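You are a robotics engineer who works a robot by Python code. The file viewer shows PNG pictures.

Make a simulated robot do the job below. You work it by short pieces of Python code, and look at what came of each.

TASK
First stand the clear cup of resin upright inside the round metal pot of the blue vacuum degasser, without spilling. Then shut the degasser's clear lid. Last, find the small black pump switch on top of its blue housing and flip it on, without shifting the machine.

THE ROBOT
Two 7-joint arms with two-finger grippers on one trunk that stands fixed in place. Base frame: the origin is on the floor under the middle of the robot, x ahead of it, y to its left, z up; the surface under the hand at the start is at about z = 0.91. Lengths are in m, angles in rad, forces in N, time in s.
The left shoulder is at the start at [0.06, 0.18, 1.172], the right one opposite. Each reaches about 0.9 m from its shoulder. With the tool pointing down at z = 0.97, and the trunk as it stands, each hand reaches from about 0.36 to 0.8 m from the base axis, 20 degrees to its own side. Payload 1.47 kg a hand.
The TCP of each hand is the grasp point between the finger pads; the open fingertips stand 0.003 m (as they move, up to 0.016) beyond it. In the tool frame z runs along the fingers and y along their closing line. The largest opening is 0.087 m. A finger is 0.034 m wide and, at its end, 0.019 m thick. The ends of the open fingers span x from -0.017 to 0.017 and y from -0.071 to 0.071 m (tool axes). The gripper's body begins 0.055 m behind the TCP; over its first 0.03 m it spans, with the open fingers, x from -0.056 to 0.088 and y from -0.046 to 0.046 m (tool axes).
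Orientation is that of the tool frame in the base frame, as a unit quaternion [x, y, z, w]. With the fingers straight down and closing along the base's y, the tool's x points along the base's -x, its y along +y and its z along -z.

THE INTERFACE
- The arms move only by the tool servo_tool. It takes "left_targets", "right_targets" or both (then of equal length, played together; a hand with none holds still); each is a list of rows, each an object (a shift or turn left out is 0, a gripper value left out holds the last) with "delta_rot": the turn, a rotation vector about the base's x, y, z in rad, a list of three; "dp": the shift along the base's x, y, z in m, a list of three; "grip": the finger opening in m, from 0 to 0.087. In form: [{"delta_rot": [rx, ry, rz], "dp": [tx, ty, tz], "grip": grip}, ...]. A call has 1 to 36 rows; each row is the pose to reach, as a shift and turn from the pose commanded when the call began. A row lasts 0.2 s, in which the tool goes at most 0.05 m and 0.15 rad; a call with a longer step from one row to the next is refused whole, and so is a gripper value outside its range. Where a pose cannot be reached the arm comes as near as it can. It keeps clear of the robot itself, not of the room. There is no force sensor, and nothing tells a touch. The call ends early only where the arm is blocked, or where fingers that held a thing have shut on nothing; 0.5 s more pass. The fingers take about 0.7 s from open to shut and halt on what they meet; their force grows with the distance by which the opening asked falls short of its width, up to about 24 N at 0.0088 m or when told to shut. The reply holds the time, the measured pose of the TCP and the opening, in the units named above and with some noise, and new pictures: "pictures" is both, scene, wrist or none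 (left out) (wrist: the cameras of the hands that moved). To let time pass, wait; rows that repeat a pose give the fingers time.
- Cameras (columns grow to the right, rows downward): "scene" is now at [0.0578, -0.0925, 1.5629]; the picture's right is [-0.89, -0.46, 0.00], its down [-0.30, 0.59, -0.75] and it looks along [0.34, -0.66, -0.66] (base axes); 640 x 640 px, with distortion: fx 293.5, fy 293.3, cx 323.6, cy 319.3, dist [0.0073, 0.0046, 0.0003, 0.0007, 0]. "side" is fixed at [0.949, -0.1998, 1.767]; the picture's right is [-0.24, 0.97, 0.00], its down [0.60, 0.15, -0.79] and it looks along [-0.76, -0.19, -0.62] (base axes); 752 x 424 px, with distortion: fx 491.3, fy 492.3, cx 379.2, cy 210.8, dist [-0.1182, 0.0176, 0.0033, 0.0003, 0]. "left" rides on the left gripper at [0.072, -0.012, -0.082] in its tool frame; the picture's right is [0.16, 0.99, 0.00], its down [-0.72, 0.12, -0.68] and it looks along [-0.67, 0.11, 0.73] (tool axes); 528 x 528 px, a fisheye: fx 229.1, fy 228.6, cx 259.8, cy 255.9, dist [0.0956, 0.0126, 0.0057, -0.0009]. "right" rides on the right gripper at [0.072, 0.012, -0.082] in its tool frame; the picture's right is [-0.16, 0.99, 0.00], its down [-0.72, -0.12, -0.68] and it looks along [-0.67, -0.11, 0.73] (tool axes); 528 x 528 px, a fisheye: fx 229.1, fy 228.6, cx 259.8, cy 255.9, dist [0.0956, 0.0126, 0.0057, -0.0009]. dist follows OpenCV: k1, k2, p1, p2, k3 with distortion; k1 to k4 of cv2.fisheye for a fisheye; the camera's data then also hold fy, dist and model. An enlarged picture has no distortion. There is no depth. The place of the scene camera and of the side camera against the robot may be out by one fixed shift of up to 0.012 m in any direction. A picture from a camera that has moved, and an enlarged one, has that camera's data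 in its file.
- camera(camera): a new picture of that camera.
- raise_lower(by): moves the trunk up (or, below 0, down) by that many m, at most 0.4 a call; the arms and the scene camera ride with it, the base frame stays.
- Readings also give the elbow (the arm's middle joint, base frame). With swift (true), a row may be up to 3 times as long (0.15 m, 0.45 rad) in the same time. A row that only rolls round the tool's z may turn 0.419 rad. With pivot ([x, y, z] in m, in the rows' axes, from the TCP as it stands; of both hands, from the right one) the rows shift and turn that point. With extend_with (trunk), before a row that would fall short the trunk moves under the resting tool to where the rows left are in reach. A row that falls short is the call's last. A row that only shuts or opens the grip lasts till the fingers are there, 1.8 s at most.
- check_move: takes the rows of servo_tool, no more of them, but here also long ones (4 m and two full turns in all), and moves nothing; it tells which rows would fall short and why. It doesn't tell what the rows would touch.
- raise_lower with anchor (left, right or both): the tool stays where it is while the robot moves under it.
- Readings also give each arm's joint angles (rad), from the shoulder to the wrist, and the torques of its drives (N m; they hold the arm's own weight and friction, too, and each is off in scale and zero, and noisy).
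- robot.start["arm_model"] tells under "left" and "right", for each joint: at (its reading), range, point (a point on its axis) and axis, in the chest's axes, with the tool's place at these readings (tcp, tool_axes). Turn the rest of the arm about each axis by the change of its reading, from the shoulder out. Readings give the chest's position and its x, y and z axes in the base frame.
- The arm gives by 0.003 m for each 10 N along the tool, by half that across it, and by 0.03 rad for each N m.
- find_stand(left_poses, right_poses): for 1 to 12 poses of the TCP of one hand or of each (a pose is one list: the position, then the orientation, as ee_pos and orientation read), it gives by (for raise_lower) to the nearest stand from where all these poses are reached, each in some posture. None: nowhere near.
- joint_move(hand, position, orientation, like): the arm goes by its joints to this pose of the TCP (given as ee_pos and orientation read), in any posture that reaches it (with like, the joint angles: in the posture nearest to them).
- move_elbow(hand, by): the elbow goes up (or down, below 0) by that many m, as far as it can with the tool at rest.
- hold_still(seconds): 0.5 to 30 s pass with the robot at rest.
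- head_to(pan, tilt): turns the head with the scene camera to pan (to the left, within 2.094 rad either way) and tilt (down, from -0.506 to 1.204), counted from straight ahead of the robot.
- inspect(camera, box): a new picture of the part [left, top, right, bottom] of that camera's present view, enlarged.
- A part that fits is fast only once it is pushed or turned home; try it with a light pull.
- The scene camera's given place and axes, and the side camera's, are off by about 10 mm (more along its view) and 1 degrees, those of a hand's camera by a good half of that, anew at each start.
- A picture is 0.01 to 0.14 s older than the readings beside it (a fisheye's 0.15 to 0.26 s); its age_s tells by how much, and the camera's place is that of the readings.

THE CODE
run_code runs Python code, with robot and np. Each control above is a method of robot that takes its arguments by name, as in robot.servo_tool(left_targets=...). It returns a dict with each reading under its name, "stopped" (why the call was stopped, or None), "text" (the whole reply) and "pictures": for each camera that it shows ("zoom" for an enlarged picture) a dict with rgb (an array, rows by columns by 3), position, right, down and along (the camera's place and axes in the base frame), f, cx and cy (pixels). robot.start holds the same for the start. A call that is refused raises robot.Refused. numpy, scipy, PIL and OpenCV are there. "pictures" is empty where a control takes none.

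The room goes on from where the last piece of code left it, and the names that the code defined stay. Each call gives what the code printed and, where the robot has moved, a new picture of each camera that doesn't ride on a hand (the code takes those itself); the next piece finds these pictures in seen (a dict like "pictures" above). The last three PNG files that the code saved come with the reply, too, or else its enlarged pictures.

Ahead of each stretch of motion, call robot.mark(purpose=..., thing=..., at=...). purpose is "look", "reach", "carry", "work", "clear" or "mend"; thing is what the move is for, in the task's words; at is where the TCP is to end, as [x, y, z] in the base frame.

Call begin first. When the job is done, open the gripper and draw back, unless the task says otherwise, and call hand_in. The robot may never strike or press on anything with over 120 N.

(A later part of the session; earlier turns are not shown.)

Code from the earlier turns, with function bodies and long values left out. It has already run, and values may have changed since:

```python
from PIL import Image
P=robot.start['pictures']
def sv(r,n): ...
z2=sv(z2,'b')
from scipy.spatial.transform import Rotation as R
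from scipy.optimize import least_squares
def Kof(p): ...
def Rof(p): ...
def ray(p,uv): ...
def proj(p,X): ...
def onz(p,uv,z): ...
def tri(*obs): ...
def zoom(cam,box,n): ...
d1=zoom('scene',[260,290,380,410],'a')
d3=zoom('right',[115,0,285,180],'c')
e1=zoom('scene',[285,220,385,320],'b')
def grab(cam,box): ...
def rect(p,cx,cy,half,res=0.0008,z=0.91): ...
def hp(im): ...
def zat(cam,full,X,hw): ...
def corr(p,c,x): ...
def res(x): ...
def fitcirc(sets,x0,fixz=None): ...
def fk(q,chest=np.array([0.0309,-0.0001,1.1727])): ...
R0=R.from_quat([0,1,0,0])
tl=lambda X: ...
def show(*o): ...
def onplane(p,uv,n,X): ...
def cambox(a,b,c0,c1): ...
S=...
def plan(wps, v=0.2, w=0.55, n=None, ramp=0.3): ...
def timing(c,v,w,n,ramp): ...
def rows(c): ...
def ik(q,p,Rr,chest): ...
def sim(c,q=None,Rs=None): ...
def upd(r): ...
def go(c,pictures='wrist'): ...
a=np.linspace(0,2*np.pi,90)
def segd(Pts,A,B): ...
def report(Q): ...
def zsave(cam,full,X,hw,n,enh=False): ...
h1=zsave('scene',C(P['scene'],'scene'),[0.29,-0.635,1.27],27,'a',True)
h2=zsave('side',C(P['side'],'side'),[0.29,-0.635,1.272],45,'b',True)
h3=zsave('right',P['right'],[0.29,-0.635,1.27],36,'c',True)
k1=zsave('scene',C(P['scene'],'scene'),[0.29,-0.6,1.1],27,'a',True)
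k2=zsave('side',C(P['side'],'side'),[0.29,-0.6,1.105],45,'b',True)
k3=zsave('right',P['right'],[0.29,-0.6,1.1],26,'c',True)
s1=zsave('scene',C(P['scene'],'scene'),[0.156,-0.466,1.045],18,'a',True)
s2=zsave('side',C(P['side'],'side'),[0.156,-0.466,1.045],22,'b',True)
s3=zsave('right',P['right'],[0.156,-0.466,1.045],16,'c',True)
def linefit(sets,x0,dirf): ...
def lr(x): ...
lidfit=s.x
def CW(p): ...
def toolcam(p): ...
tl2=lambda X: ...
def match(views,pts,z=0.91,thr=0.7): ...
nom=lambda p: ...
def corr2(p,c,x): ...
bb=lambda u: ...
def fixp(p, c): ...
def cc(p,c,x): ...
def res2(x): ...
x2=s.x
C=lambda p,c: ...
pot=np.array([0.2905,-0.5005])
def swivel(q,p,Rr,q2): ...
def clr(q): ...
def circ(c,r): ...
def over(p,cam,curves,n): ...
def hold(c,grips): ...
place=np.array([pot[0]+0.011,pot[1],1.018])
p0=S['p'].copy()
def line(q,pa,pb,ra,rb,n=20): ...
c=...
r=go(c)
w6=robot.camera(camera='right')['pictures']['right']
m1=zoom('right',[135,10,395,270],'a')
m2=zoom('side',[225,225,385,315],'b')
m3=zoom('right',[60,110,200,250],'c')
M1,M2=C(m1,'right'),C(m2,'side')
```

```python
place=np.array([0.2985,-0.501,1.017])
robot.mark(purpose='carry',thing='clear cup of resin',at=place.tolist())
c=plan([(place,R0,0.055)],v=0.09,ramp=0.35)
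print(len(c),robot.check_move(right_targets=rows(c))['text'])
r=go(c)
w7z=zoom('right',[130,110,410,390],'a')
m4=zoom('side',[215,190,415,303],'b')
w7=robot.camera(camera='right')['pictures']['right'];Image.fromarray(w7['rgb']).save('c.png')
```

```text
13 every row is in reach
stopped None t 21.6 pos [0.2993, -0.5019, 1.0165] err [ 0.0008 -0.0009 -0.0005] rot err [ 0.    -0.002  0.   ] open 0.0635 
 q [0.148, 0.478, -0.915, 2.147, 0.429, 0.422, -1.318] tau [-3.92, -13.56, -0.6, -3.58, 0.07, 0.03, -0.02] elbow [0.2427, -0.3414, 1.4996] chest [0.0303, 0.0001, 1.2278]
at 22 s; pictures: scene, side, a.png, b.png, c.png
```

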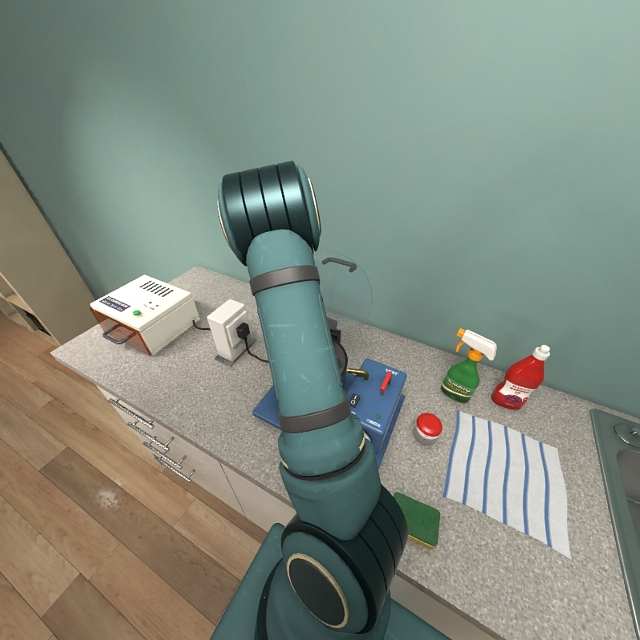

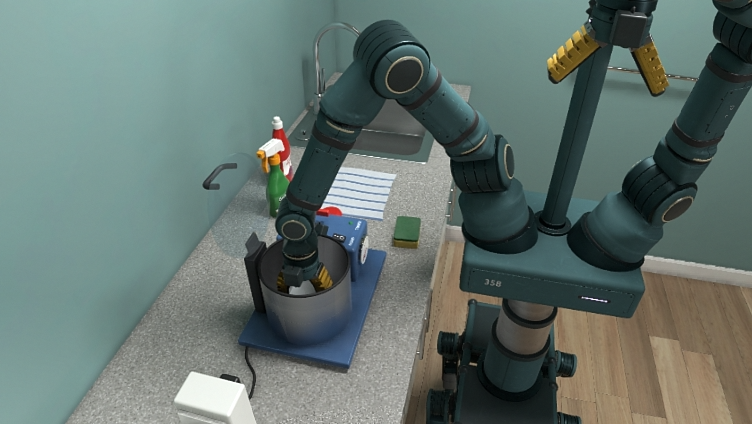

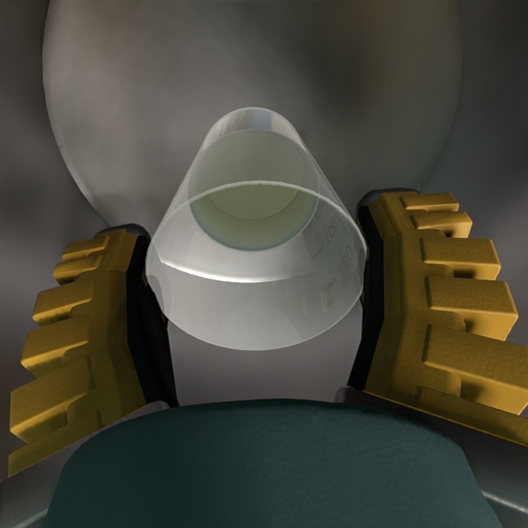

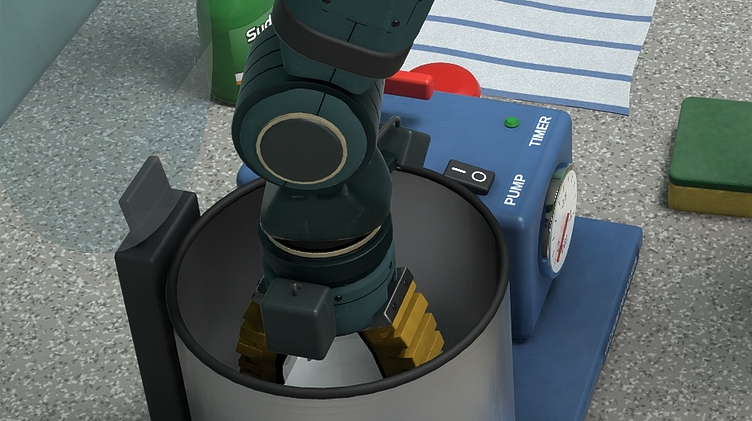

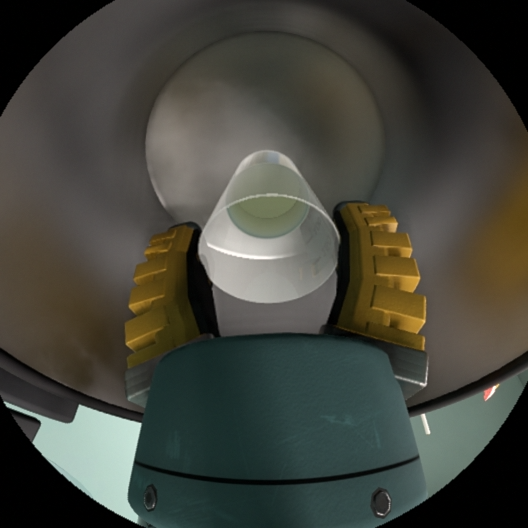

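```python
print('floor',fitcirc([(C(w7,'right'),[(146,150),(165,82),(215,42),(265,31),(330,50),(372,97),(385,145),(165,210),(240,260),(280,258)]),(M1,[(151,290),(158,335),(180,372),(208,398),(163,235),(200,186),(255,164),(363,290),(345,360)]),(M2,[(273,310),(310,283),(360,266),(420,261),(480,268)])],[0.29,-0.5,0.94,0.085]))
r=go(plan([(place-[0,0,0.003],R0,0.055)],n=2))
w8z=zoom('right',[130,110,410,390],'a')
```

```text
floor (array([ 0.2917, -0.5019,  0.9445,  0.0872]), np.float64(0.002558969224823751))
stopped None t 22.3 pos [0.2988, -0.5016, 1.0134] err [ 0.0003 -0.0006 -0.0006] rot err [ 0.     0.    -0.002] open 0.0635 
 q [0.161, 0.483, -0.902, 2.147, 0.436, 0.415, -1.323] tau [-4.32, -14.08, -0.7, -3.56, -0.01, 0.01, 0.02] elbow [0.2407, -0.342, 1.4983] chest [0.0305, 0.0002, 1.2278]
at 22 s; pictures: scene, side, a.png
```

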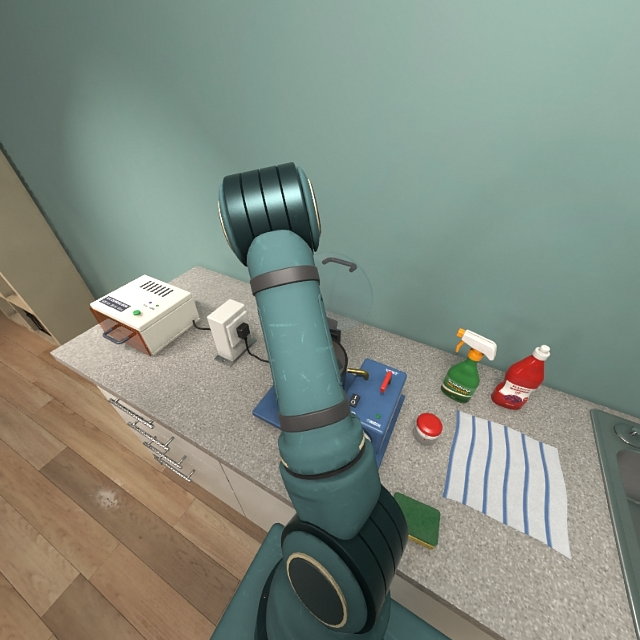

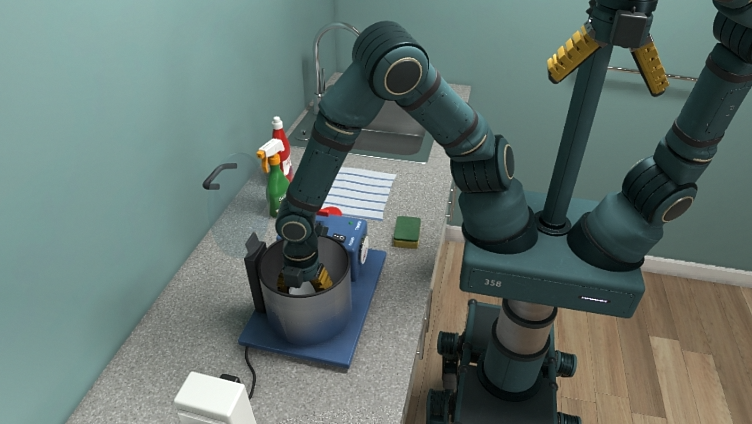

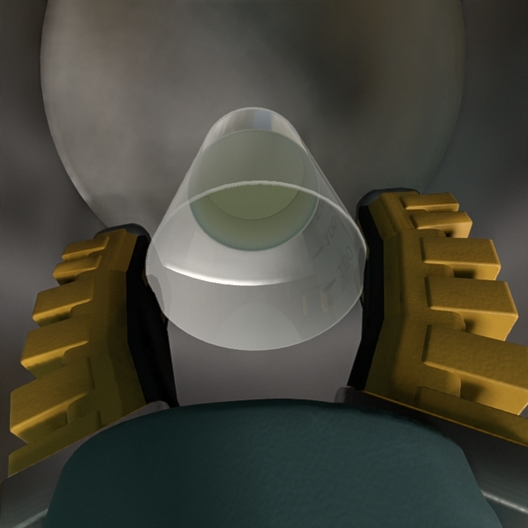

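```python
r=go(plan([(place+[0.0015,0,-0.0065],R0,0.055)],n=2))
w8z=zoom('right',[130,110,410,390],'a')
```

```text
stopped None t 23.0 pos [0.2986, -0.5002, 1.0123] err [-0.0014  0.0008  0.0018] rot err [-0.004 -0.002 -0.002] open 0.0647 
 q [0.166, 0.485, -0.897, 2.147, 0.44, 0.412, -1.325] tau [-4.81, -11.37, 0.46, -3.02, 0.18, -0.02, 0.04] elbow [0.2442, -0.3429, 1.5021] chest [0.0292, -0.0006, 1.2273]
at 23 s; pictures: scene, side, a.png
```

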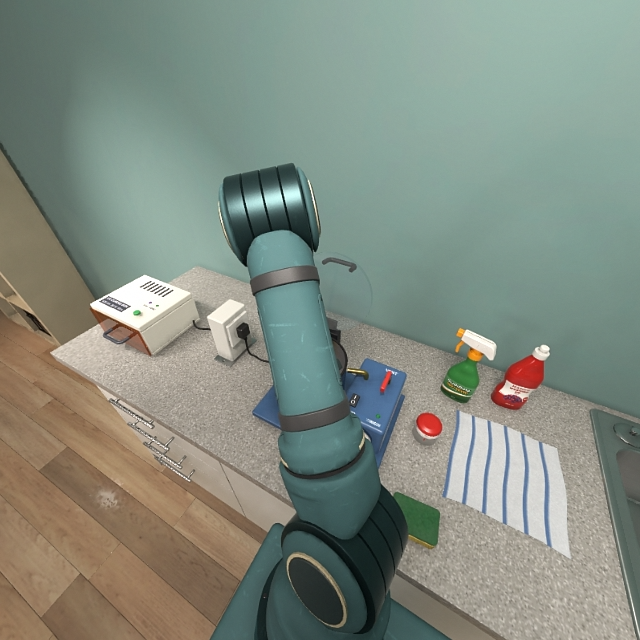

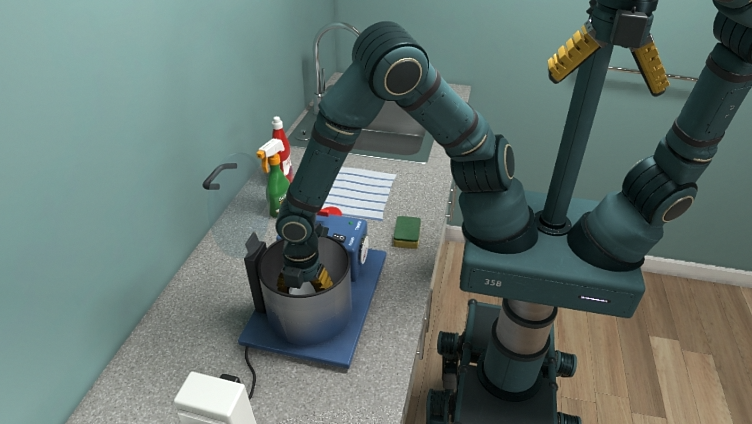

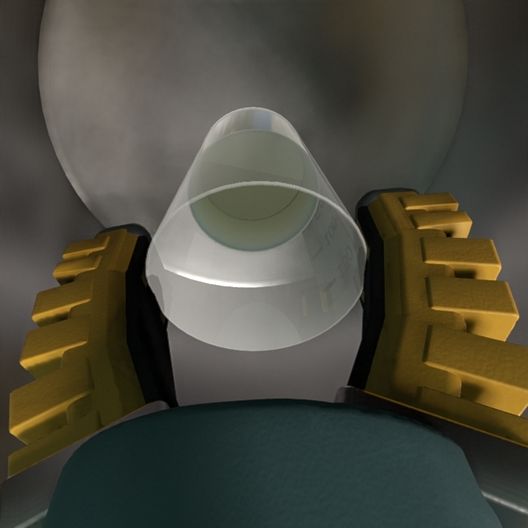

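```python
up=np.array([0.297,-0.5005,1.14])
robot.mark(purpose='clear',thing='clear cup of resin',at=up.tolist())
p_=np.array([0.299,-0.501,1.0125])
c=np.array([np.r_[p_,0,0,0,0.064],np.r_[p_,0,0,0,0.074]])
r=go(c)
w9=zoom('right',[130,110,410,390],'a')
assert r['right_opening']>0.069
r=go(plan([(np.array([0.299,-0.501,1.09]),R0,0.074),(up,R0,0.074)],v=0.13))
w10=robot.camera(camera='right')['pictures']['right'];Image.fromarray(w10['rgb']).save('b.png')
```

```text
stopped None t 23.6 pos [0.2988, -0.5003, 1.0121] err [-0.0002  0.0007 -0.0004] rot err [-0.004 -0.002 -0.002] open 0.0754 
 q [0.164, 0.483, -0.897, 2.149, 0.438, 0.41, -1.323] tau [-3.55, -13.56, -0.48, -3.71, 0.03, 0.19, 0.01] elbow [0.2442, -0.3429, 1.5021] chest [0.0297, -0.001, 1.2272]
stopped None t 25.5 pos [0.2969, -0.4986, 1.1394] err [-0.0001  0.0019 -0.0006] rot err [-0.006 -0.002 -0.002] open 0.0754 
 q [-0.478, 0.241, -1.468, 2.108, 0.061, 0.712, -0.988] tau [-2.62, -2.05, 0.77, -5.49, 0.1, 0.16, 0.07] elbow [0.1578, -0.2911, 1.5621] chest [0.0287, 0.0012, 1.2259]
at 26 s; pictures: scene, side, a.png, b.png
```

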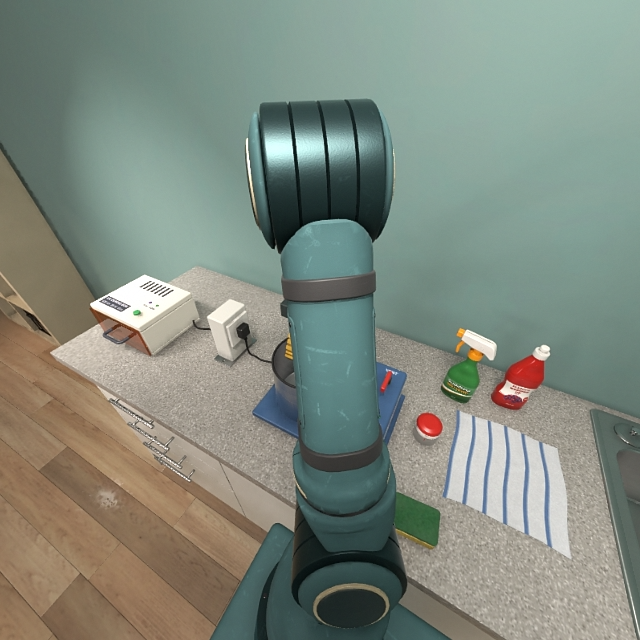

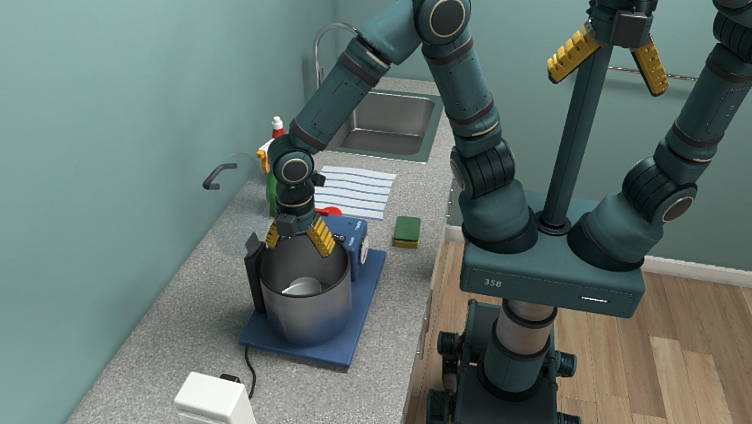

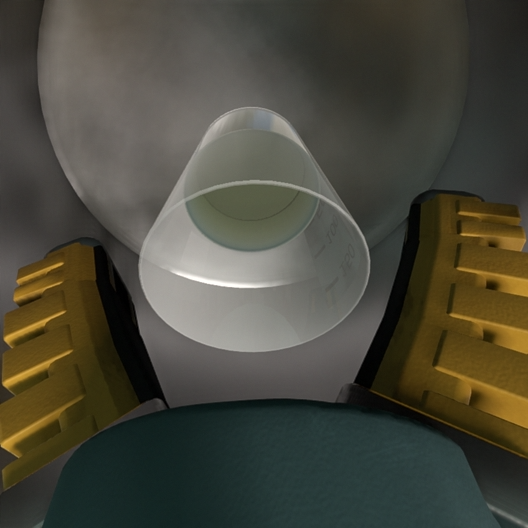

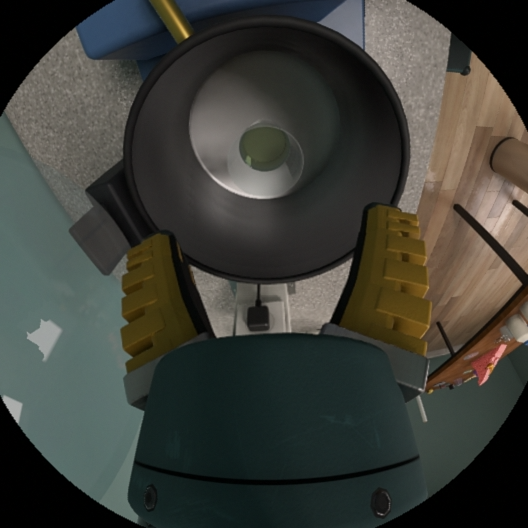

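```python
H1,H2,H3=C(h1,'scene'),C(h2,'side'),cc(h3,'right',x2);K1,K2,K3=C(k1,'scene'),C(k2,'side'),cc(k3,'right',x2);S1,S2,S3=C(s1,'scene'),C(s2,'side'),cc(s3,'right',x2);E1=C(e1,'scene');M3=C(m3,'right')
bar=linefit([(H1,[(320,236),(450,270),(300,293),(430,327)]),(H2,[(250,233),(310,168),(295,257),(345,202)]),(H3,[(210,228),(290,328),(190,266),(270,362)])],[-0.662,1.27,0.0055],lambda x:(np.array([0.29,x[0],x[1]]),np.array([1,0,0.]),x[2]));print('bar',bar);bar=bar[0]
front=[(K1,[(232,281),(300,320),(400,339)]),(K2,[(448,168),(400,238),(345,287),(500,10)]),(K3,[(243,140),(320,255),(372,398)]),(M3,[(241,254),(310,335),(380,440)]),(H2,[(304,420),(380,115),(690,128)]),(H3,[(135,10),(137,90),(153,160)]),(H1,[(300,161),(450,213),(600,352),(0,207)]),(E1,[(66,280),(72,350)])]
back=[(H2,[(255,420),(265,330),(335,140),(400,66)]),(H3,[(106,10),(110,100),(140,185),(250,358),(400,470)]),(H1,[(300,142),(450,190),(636,352)]),(E1,[(582,330),(560,220)]),(K2,[(17,70),(70,205),(130,267)])]
s=least_squares(lr,lidfit,loss='soft_l1',f_scale=0.0005);print('lid',s.x,np.degrees(s.x[3]),(np.array(s.fun)*1000).round(1));lidfit=s.x
th0=lidfit[3];R2=lambda t:np.array([[np.cos(t),-np.sin(t)],[np.sin(t),np.cos(t)]])
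hinge=np.linalg.solve(np.eye(2)-R2(th0),lidfit[1:3]-R2(th0)@[-0.5008,1.089]);bl=R2(-th0)@(bar[:2]-hinge);print('hinge',hinge,'bar in lid',bl,'closed',hinge+bl,'bar over underside',R2(-th0)@(bar[:2]-lidfit[1:3]))
lc=lidfit[:3];la=th0
LID=np.vstack([lc+o*np.array([0,-np.sin(la),np.cos(la)])+np.outer(0.1*np.cos(a),[1,0,0])+np.outer(0.1*np.sin(a),[0,np.cos(la),np.sin(la)]) for o in(0,0.012)])
def lidpose(th,tau,zb=0.002,xt=0,yb=0):
    Rr=R.from_rotvec([tau,0,0])*R.from_rotvec([0,-xt,0])*R0
    return np.r_[0.2908,hinge+R2(th)@bl]-Rr.apply([0,yb,zb]),Rr
qh=np.array([1.06,0.35,-0.02,0.96,-0.03,1.77,-1.08])
for tau in(25,30,33):
  for q2 in(0.0,0.4):
    p,Rr=lidpose(th0,np.radians(tau));print(tau,swivel(qh,p,Rr,q2))
p,Rr=lidpose(th0,np.radians(30));q=swivel(qh,p,Rr,0.1)
for u in np.linspace(0,1,41):
    q=ik(q,*lidpose(th0*(1-u),np.radians(30-58*u)),S['chest'])
    if round(u*40)%5==0: print(round(np.degrees(th0*(1-u))),q,fk(q,S['chest'])[2][3])
```

```text
bar (array([-0.6643,  1.2696,  0.0055]), np.float64(0.000305094577785321))
lid [ 0.2904 -0.6094  1.2111  1.7406  0.0994  0.0111] 99.72919686583674 [-0.2  1.4  0.3  0.  -0.4  0.   0.2  0.2  1.6 -0.2 -0.6 -1.4 -0.2 -0.7
  2.8  2.1 -0.   0.5  1.1 -0.5  0.5 -1.1 -0.7  0.1  0.  -0.   0.1  0.1
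  0.5 -0.2 -0.  -0.8 -0.2  0.6 -0.2 -0.  -0.8 -0.5  2.6 -0.3  0.9  0.1]
hinge [-0.6066  1.1042] bar in lid [0.1727 0.0289] closed [-0.4339  1.1332] bar over underside [0.0669 0.0442]
25 [ 1.1019  0.4328 -0.      0.9902  0.04    1.7956 -1.0944]
25 [ 1.3297  0.4526  0.4     0.9902 -0.125   1.8002 -0.9844]
30 [ 1.1163  0.4895 -0.      0.9061  0.0802  1.9013 -1.096 ]
30 [ 1.3232  0.5097  0.4     0.9061 -0.0967  1.9022 -0.9808]
33 [ 1.1244  0.5249  0.      0.854   0.1049  1.9652 -1.0938]
33 [ 1.3185  0.545   0.4     0.854  -0.0792  1.9638 -0.976 ]
100 [ 1.169   0.4907  0.1     0.9061  0.0368  1.8998 -1.0677] [ 0.1422 -0.458   1.4469]
87 [ 1.1315  0.293   0.1019  1.2137 -0.0054  1.6769 -1.0337] [ 0.1221 -0.4126  1.5   ]
75 [ 1.089   0.1324  0.1155  1.467  -0.0601  1.4774 -0.9712] [ 0.102  -0.3695  1.5351]
62 [ 1.0482  0.001   0.1429  1.6915 -0.1321  1.2886 -0.8786] [ 0.0821 -0.3314  1.5576]
50 [ 1.0161 -0.1004  0.1867  1.8952 -0.2286  1.1071 -0.7498] [ 0.0648 -0.3007  1.5708]
37 [ 1.0014 -0.1668  0.2514  2.08   -0.3637  0.9341 -0.5716] [ 0.0533 -0.2795  1.5776]
25 [ 1.0169 -0.1909  0.3459  2.2448 -0.5661  0.7781 -0.3153] [ 0.0515 -0.2696  1.5803]
12 [ 1.0683 -0.1606  0.4751  2.3852 -0.8879  0.6724  0.0691] [ 0.0616 -0.275   1.5789]
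0 [ 1.1001 -0.053   0.5852  2.4942 -1.3273  0.703   0.5709] [ 0.0826 -0.3049  1.5685]
at 26 s; pictures: none, as the robot has not moved
```

```python
FING=np.array([[i*0.017,j*y,z] for i in(-1,1) for j in(-1,1) for y,z in((0.068,-0.005),(0.05,0.012),(0.06,-0.04))])
nl=np.array([0,-np.sin(th0),np.cos(th0)])
def discd(X):
    d=X-lc;h=d@nl;rr=np.linalg.norm(d-np.outer(h,nl),axis=1);return np.hypot(np.maximum(rr-0.1,0),np.maximum(np.abs(h-0.006)-0.006,0)).min()
for B_,tau,q2 in(([0.29,-0.52,1.34],0.0,0.1),([0.29,-0.55,1.36],0.1,0.1),([0.29,-0.53,1.36],0.1,-0.1),([0.29,-0.53,1.36],0.1,-0.3)):
    qb=swivel(np.array([0.89,-0.16,0.12,1.73,-0.24,1.33,-0.75]),np.array(B_),R.from_rotvec([tau,0,0])*R0,q2);print(qb)
    for u in np.linspace(0,1,9):
        t,M,pts,ax=fk(S['q']+(qb-S['q'])*u,S['chest']);F=t+FING@M.T;print('  ',t,'lid %.3f low %.3f'%(discd(F),F[:,2].min()))
```

```text
[ 0.8693 -0.1569  0.1     1.7206 -0.2403  1.336  -0.7408]
   [ 0.2957 -0.4999  1.1394] lid 0.030 low 1.127
   [ 0.3019 -0.4989  1.1417] lid 0.030 low 1.127
   [ 0.3067 -0.5007  1.1522] lid 0.029 low 1.134
   [ 0.3095 -0.505   1.1704] lid 0.028 low 1.151
   [ 0.3097 -0.5109  1.1955] lid 0.026 low 1.176
   [ 0.3072 -0.517   1.2265] lid 0.025 low 1.207
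   [ 0.3024 -0.5216  1.2621] lid 0.027 low 1.244
   [ 0.2962 -0.5231  1.3005] lid 0.033 low 1.285
   [ 0.29 -0.52  1.34] lid 0.053 low 1.328
[ 0.9427 -0.0629  0.1     1.5234 -0.1597  1.4937 -0.8448]
   [ 0.2957 -0.4999  1.1394] lid 0.030 low 1.127
   [ 0.3041 -0.5047  1.1458] lid 0.025 low 1.131
   [ 0.3106 -0.5117  1.1593] lid 0.020 low 1.142
   [ 0.3143 -0.5205  1.1798] lid 0.014 low 1.160
   [ 0.3149 -0.5303  1.2069] lid 0.009 low 1.187
   [ 0.3122 -0.5397  1.2398] lid 0.005 low 1.219
   [ 0.3065 -0.5471  1.2772] lid 0.004 low 1.257
   [ 0.2986 -0.551   1.3179] lid 0.008 low 1.299
   [ 0.29 -0.55  1.36] lid 0.044 low 1.343
[ 0.6837 -0.1047 -0.1     1.5866 -0.1873  1.4823 -0.7839]
   [ 0.2957 -0.4999  1.1394] lid 0.030 low 1.127
   [ 0.3044 -0.5015  1.147 ] lid 0.028 low 1.132
   [ 0.3111 -0.5053  1.1613] lid 0.026 low 1.144
   [ 0.3151 -0.511   1.1822] lid 0.024 low 1.163
   [ 0.3161 -0.5177  1.2091] lid 0.022 low 1.189
   [ 0.3138 -0.5244  1.2413] lid 0.020 low 1.221
   [ 0.3082 -0.5297  1.278 ] lid 0.022 low 1.258
   [ 0.3   -0.532  1.318] lid 0.026 low 1.299
   [ 0.29 -0.53  1.36] lid 0.057 low 1.343
[ 0.4562 -0.1097 -0.3     1.5866 -0.2139  1.4876 -0.7577]
   [ 0.2957 -0.4999  1.1394] lid 0.030 low 1.127
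   [ 0.3051 -0.5013  1.1493] lid 0.029 low 1.134
   [ 0.3124 -0.5047  1.165 ] lid 0.028 low 1.148
   [ 0.317  -0.5097  1.1863] lid 0.026 low 1.167
   [ 0.3184 -0.5158  1.213 ] lid 0.024 low 1.193
   [ 0.3163 -0.522   1.2444] lid 0.023 low 1.224
   [ 0.3107 -0.5273  1.2799] lid 0.024 low 1.260
   [ 0.3018 -0.5304  1.3187] lid 0.028 low 1.300
   [ 0.29 -0.53  1.36] lid 0.057 low 1.343
at 26 s; pictures: none, as the robot has not moved
```

```python
tau0=np.radians(30);ph,Rh=lidpose(th0,tau0,zb=0.001,yb=0.0)
robot.mark(purpose='reach',thing="degasser's clear lid",at=ph.tolist())
B_=np.array([0.29,-0.53,1.36]);Rb=R.from_rotvec([0.1,0,0])*R0
qb=swivel(np.array([0.89,-0.16,0.12,1.73,-0.24,1.33,-0.75]),B_,Rb,-0.1)
r=robot.joint_move(hand='right',position=B_.tolist(),orientation=Rb.as_quat().tolist(),like=qb.tolist());upd(r);S['p']=B_;S['R']=Rb
print(r['stopped'],r['right_ee_pos'],r['right_joint angles'],r['chest position'])
assert r['stopped'] is None
pp,_=lidpose(th0,tau0,zb=0.03,yb=0.001)
c=plan([(np.array([0.2908,-0.61,1.365]),R.from_rotvec([0.27,0,0])*R0,0.018),(np.array([0.2908,-0.69,1.345]),R.from_rotvec([0.40,0,0])*R0,0.018),(pp,R.from_rotvec([0.49,0,0])*R0,0.018)],v=0.13)
Q=sim(c);FING=np.array([[i*0.017,j*y,z] for i in(-1,1) for j in(-1,1) for y,z in((0.03,0.016),(0.005,0.012),(0.04,-0.008),(0.043,-0.03))])
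print([round(discd(fk(q,S['chest'])[0]+FING@fk(q,S['chest'])[1].T),3) for q in Q],Q[:,5].max())
ck=robot.check_move(right_targets=rows(c))['text'];print(ck)
assert ck.startswith('every')
r=go(c)
n1=zoom('right',[150,110,390,350],'a')
n2=zsave('side',C(P['side'],'side'),[0.29,-0.66,1.29],70,'b')
```

```text
None [0.2901, -0.5293, 1.36] [0.663, -0.112, -0.115, 1.597, -0.192, 1.475, -0.778] [0.0284, 0.0013, 1.226]
[np.float64(0.073), np.float64(0.063), np.float64(0.046), np.float64(0.032), np.float64(0.03), np.float64(0.037), np.float64(0.037), np.float64(0.023), np.float64(0.01), np.float64(0.01), np.float64(0.01)] 2.0189687013720325
every row is in reach
stopped None t 31.2 pos [0.2909, -0.6804, 1.2952] err [ 0.0001 -0.0003  0.0002] rot err [-0.0054 -0.0029  0.0034] open 0.0206 
 q [0.997, 0.529, -0.26, 0.768, 0.192, 1.983, -1.169] tau [-2.9, -23.6, 0.88, -6.93, 0.25, 0.7, 0.06] elbow [0.1682, -0.4561, 1.4415] chest [0.0286, 0.0014, 1.226]
at 31 s; pictures: scene, side, a.png, b.png
```

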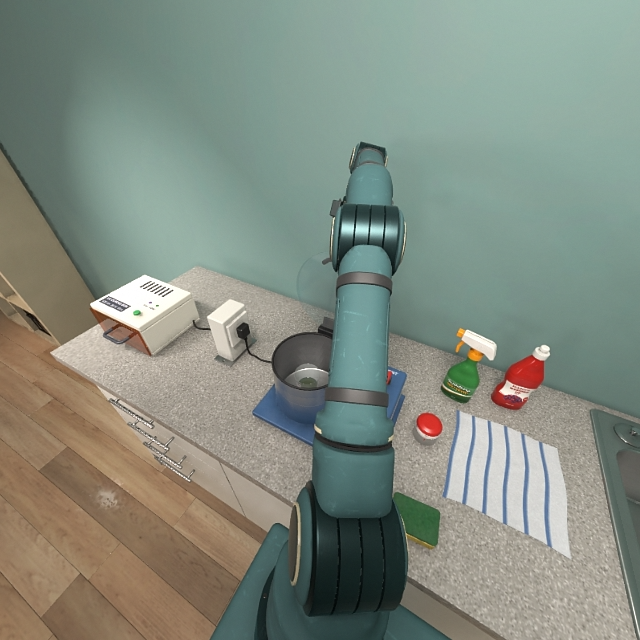

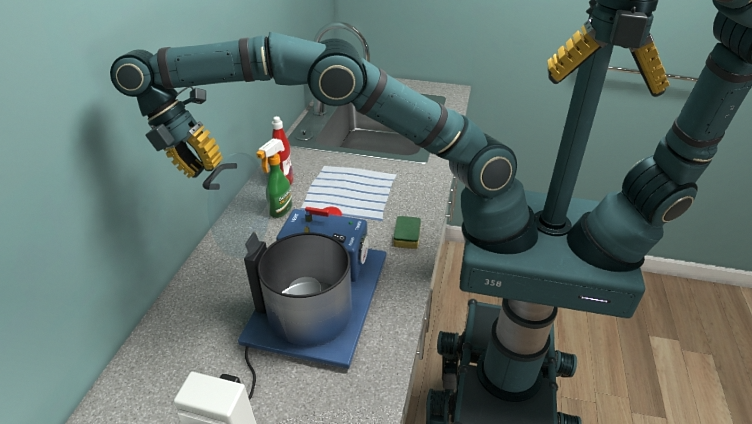

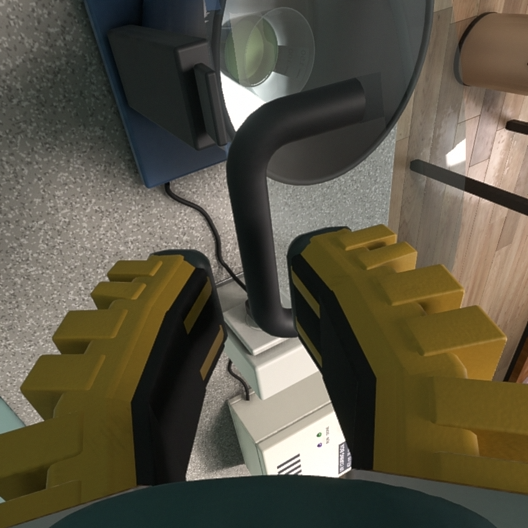

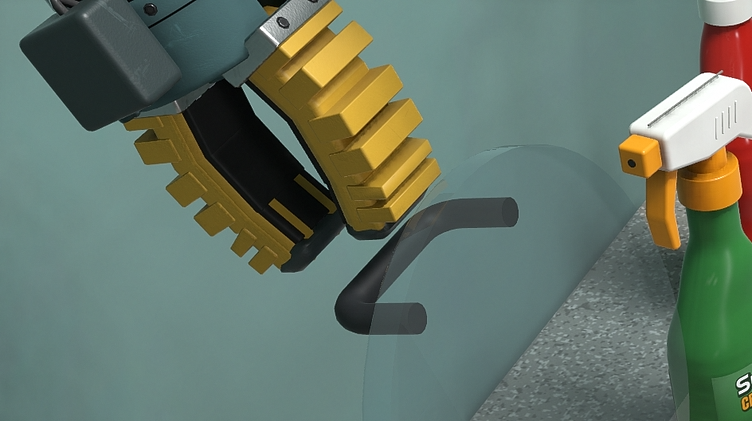

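```python
N1,N2=C(n1,'right'),C(n2,'side')
Tm=np.array(S['last']['right_ee_pos']);Rm_=R.from_quat(S['last']['right_orientation'])
b2=linefit([(N1,[(230,200),(240,260),(268,200),(275,260)]),(N2,[(362,270),(395,232),(385,289),(420,248)])],[-0.662,1.27,0.0055],lambda x:(np.array([0.29,x[0],x[1]]),np.array([1,0,0.]),x[2]));print('bar',b2,tl2(np.r_[0.2908,b2[0][:2]]),tl2(np.r_[0.2908,bar[:2]]))
print('foot',tri((N1,(362,100)),(N2,(511,212))))
pr=onplane(N2,[(340,212),(350,236),(385,237),(396,222),(386,200),(369,168),(344,124),(310,69),(297,245),(300,268),(282,272),(260,274),(241,255),(211,236),(180,206),(148,163)],Rm_.apply([1,0,0]),Tm+Rm_.apply([-0.017,0,0]));print(tl2(pr))
```

```text
bar (array([-0.6656,  1.2689,  0.0052]), np.float64(0.00039407645701332403)) [0.0001 0.0008 0.0302] [0.0001 0.0023 0.0302]
foot (array([ 0.2557, -0.6322,  1.2754]), [0.0001, 0.0001])
[[-0.017   0.0173  0.0003]
 [-0.017   0.0141  0.0095]
 [-0.017   0.027   0.0144]
 [-0.017   0.0353  0.0109]
 [-0.017   0.0377  0.0024]
 [-0.017   0.0403 -0.01  ]
 [-0.017   0.0432 -0.0271]
 [-0.017   0.0457 -0.0482]
 [-0.017  -0.0087  0.0055]
 [-0.017  -0.0144  0.0136]
 [-0.017  -0.0226  0.0125]
 [-0.017  -0.0319  0.0102]
 [-0.017  -0.0334  0.0013]
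 [-0.017  -0.0392 -0.0091]
 [-0.017  -0.0419 -0.0232]
 [-0.017  -0.041  -0.0413]]
at 31 s; pictures: none, as the robot has not moved
```

```python
dsh=b2[0][:2]-bar[:2]
tau0=np.radians(32)
p1,Rh=lidpose(th0,tau0,zb=0.005,yb=0.0028);p1[1:]+=dsh
ph,Rh=lidpose(th0,tau0,zb=0.001,yb=0.0);ph[1:]+=dsh
c=plan([(p1,Rh,0.018)],v=0.045)
c=np.vstack([c,np.r_[p1,c[-1,3:6],0.010],np.r_[(p1+ph)/2,c[-1,3:6],0.003],np.r_[ph,c[-1,3:6],0.003]])
print(robot.check_move(right_targets=rows(c))['text'])
robot.mark(purpose='reach',thing="degasser's clear lid",at=ph.tolist())
r=go(c)
n3=zoom('right',[150,130,390,370],'a')
n4=zsave('side',C(P['side'],'side'),[0.29,-0.66,1.28],70,'b')
```

```text
every row is in reach
stopped None t 33.7 pos [0.2899, -0.6666, 1.2728] err [-0.0009 -0.0005  0.0031] rot err [-0.0016  0.0036 -0.0052] open 0.0113 
 q [0.997, 0.517, -0.253, 0.878, 0.208, 1.951, -1.166] tau [-3.89, -20.81, 1.44, -5.07, 0.22, 0.57, -0.02] elbow [0.1697, -0.4522, 1.4449] chest [0.0285, 0.001, 1.226]
at 34 s; pictures: scene, side, a.png, b.png
```

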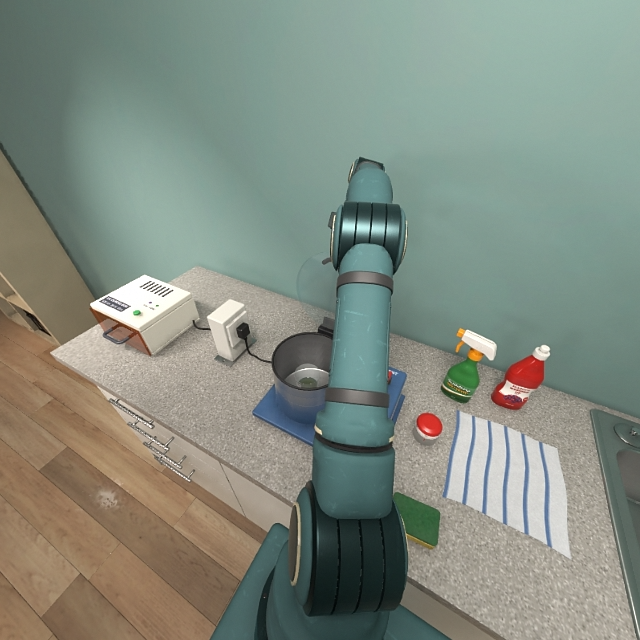

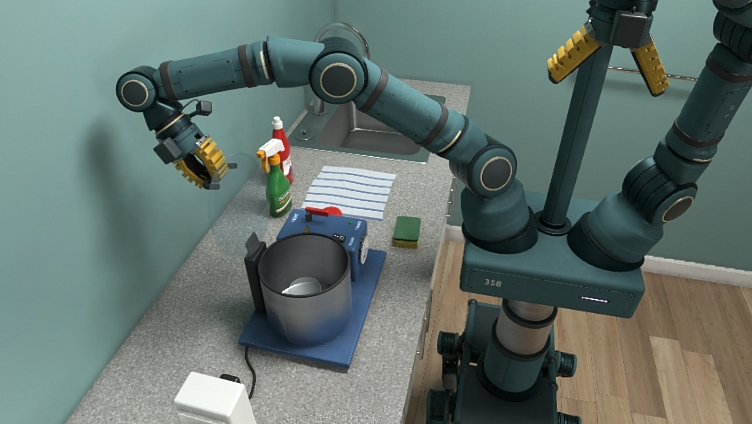

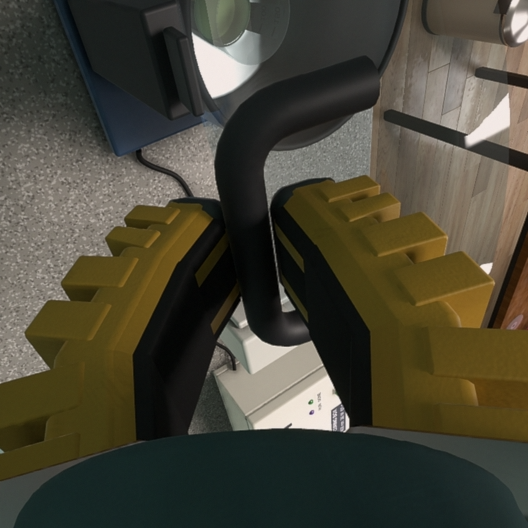

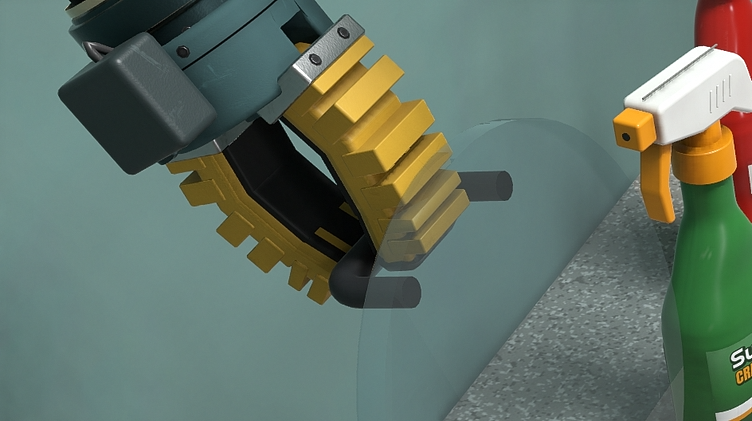

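```python
Tm=np.array(S['last']['right_ee_pos']);Rm_=R.from_quat(S['last']['right_orientation'])
b3=linefit([(C(n3,'right'),[(218,190),(230,240),(265,190),(272,245)]),(C(n4,'side'),[(345,256),(355,245),(375,270)])],[-0.662,1.27],lambda x:(np.array([0.29,x[0],x[1]]),np.array([1,0,0.]),0.0053));print(b3,tl2(np.r_[0.2908,b3[0]]))
bl=R2(-th0)@(b2[0][:2]-hinge);bt=tl2(np.r_[0.2908,b2[0][:2]]);print(bl,bt)
tauf=lambda th:np.radians(-20+52*th/th0)
def arc(tha,thb,v=0.1,zb=None,yb=None):
    o=[]
    for th in np.linspace(tha,thb,200):
        p,Rr=lidpose(th,tauf(th),zb=bt[2] if zb is None else zb,yb=bt[1] if yb is None else yb);o.append(np.r_[p,(Rr*S['R'].inv()).as_rotvec(),S['g']])
    return timing(np.array(o),v,0.5,None,0.25)
c=arc(th0,np.radians(52),zb=0.003,yb=-0.0005);print(len(c),robot.check_move(right_targets=rows(c))['text'])
robot.mark(purpose='work',thing="degasser's clear lid",at=lidpose(0,tauf(0))[0].tolist())
r=go(c)
n5=zoom('right',[150,110,390,350],'a')
n6=zsave('side',C(P['side'],'side'),S['p']-[0,0.02,0.03],100,'b')
```

```text
(array([-0.6642,  1.2695]), np.float64(0.0002868898244050306)) [-0.0009  0.0003  0.0041]
[0.1722 0.0303] [-0.0009 -0.0012  0.0039]
10 every row is in reach
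stopped None t 36.3 pos [0.2919, -0.5246, 1.262] err [ 0.0011 -0.0003  0.0003] rot err [ 0.0019 -0.0017 -0.0041] open 0.0097 
 q [0.682, -0.058, -0.169, 1.82, -0.168, 1.21, -0.803] tau [-2.65, -13.15, 3.47, -7.2, -0.01, -0.32, 0.04] elbow [0.0675, -0.3175, 1.5649] chest [0.0283, 0.0014, 1.226]
at 36 s; pictures: scene, side, a.png, b.png
```

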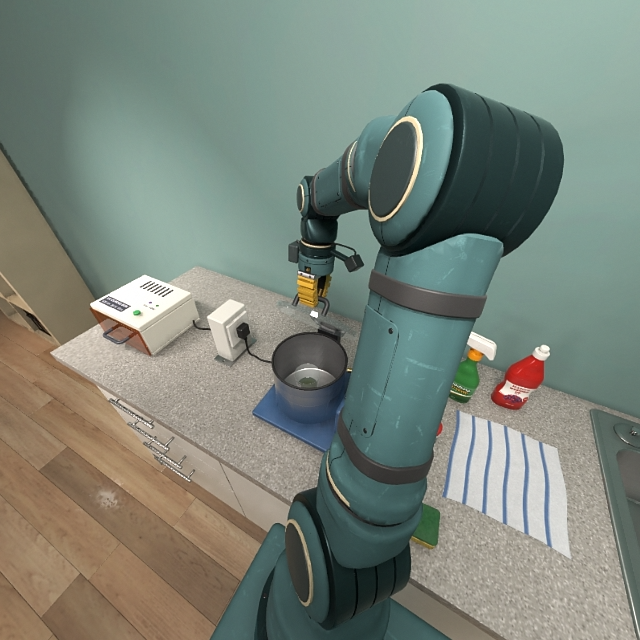

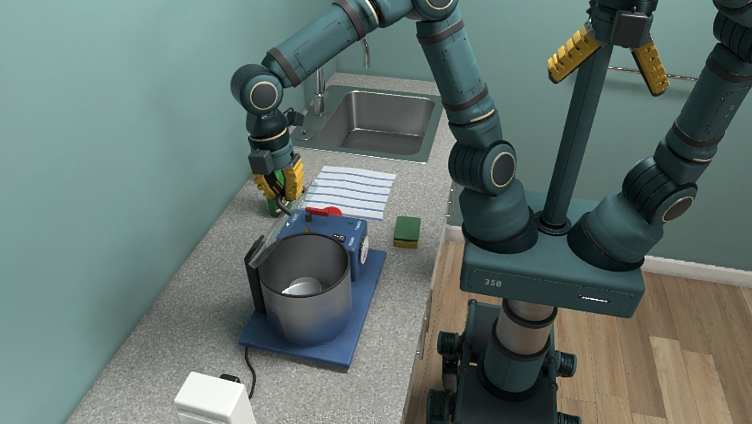

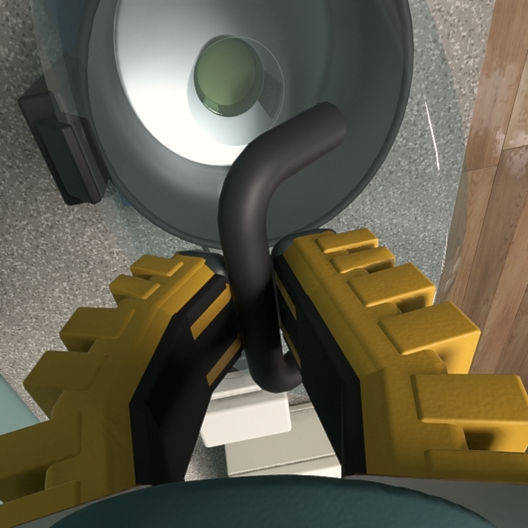

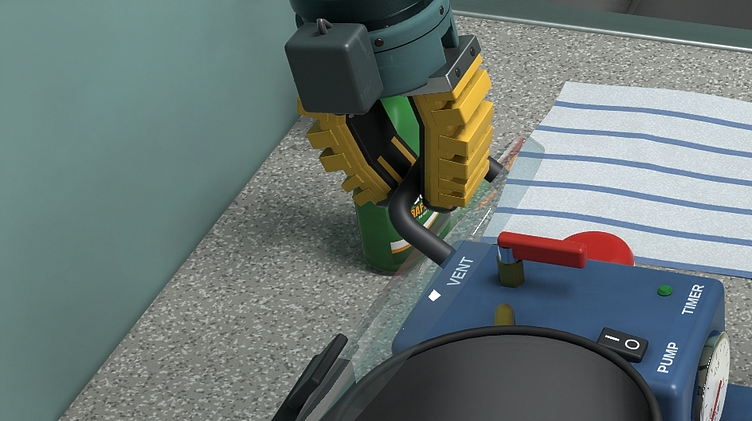

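```python
Tm=np.array(S['last']['right_ee_pos']);Rm_=R.from_quat(S['last']['right_orientation'])
b4=linefit([(C(n5,'right'),[(221,240),(232,290),(267,240),(274,295)]),(C(n6,'side'),[(402,182),(414,166)])],[-0.524,1.259],lambda x:(np.array([0.29,x[0],x[1]]),np.array([1,0,0.]),0.0053));print(b4,tl2(np.r_[0.2908,b4[0]]),np.linalg.norm(b4[0]-hinge),np.linalg.norm(bl))
assert abs(np.linalg.norm(b4[0]-hinge)-np.linalg.norm(bl))<0.002
c=arc(np.radians(52),np.radians(4),v=0.085,zb=0.003,yb=-0.0005);print(len(c),robot.check_move(right_targets=rows(c))['text'])
r=go(c)
n7=zoom('right',[150,110,390,350],'a')
n8=zoom('side',[215,190,415,303],'b')
```

```text
(array([-0.5234,  1.2566]), np.float64(0.0002429609810062185)) [0.0011 0.0005 0.0055] 0.17355276000700803 0.17489037852086964
12 every row is in reach
stopped None t 39.1 pos [0.2906, -0.4351, 1.1477] err [-0.0002  0.0004 -0.0015] rot err [ 0.0034 -0.0043 -0.0014] open 0.0097 
 q [0.675, -0.098, 0.096, 2.412, -0.958, 0.663, 0.154] tau [-3.92, -11.53, 4.75, -6.17, -0.36, -0.4, -0.13] elbow [0.0664, -0.3087, 1.5728] chest [0.0285, 0.0009, 1.226]
at 39 s; pictures: scene, side, a.png, b.png
```

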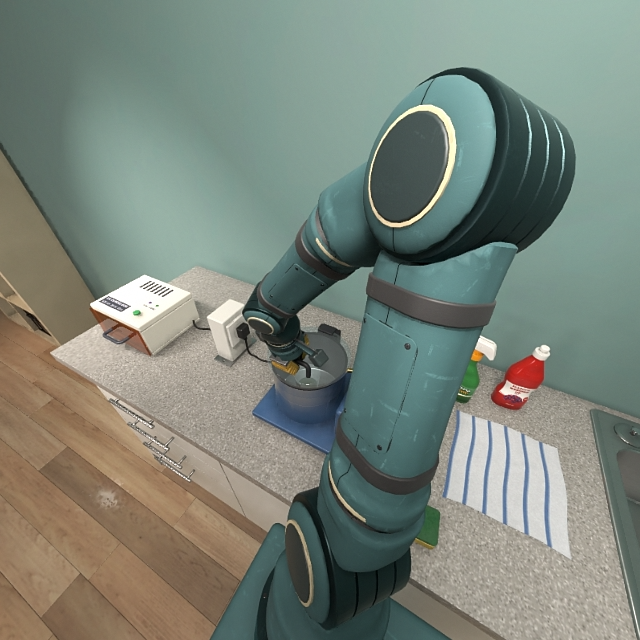

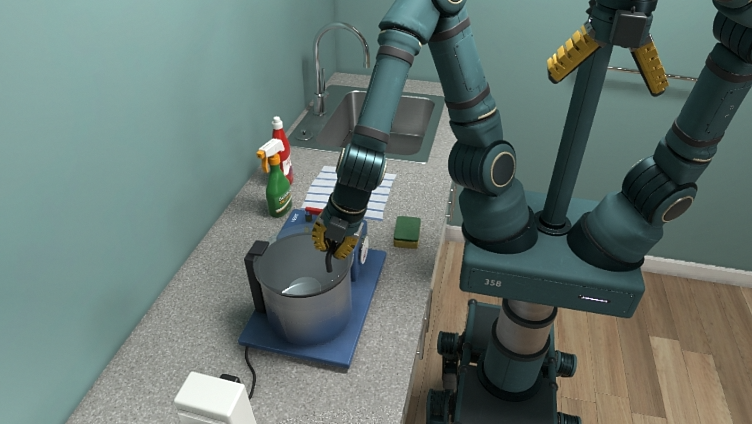

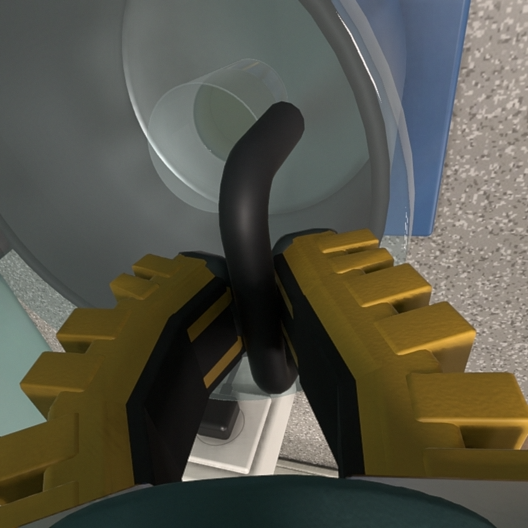

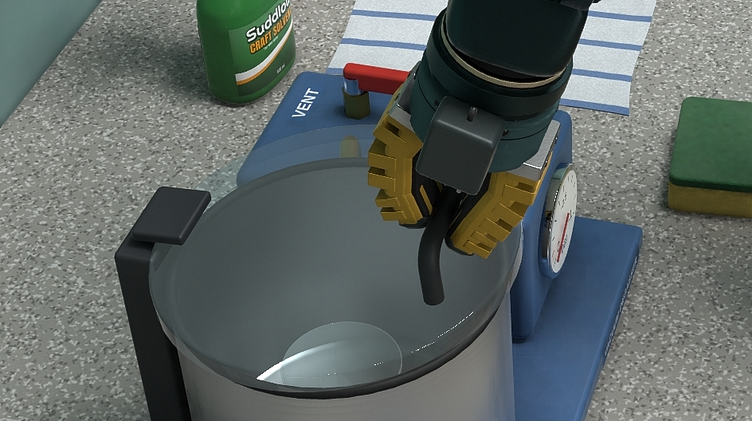

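```python
r=go(plan([(S['p']+[0,0.0018,-0.0112],S['R'],S['g'])],n=4))
n9=zoom('right',[150,110,390,350],'a')
n10=zoom('side',[215,190,415,303],'b')
```

```text
stopped None t 40.6 pos [0.2909, -0.4336, 1.1374] err [ 0.0001  0.0001 -0.0006] rot err [-0.0048 -0.0023 -0.0017] open 0.0091 
 q [0.681, -0.073, 0.098, 2.429, -1.018, 0.641, 0.22] tau [-2.97, -10.85, 3.46, -5.41, -0.39, 0.32, -0.13] elbow [0.0702, -0.3085, 1.5682] chest [0.0286, 0.0012, 1.226]
at 41 s; pictures: scene, side, a.png, b.png
```

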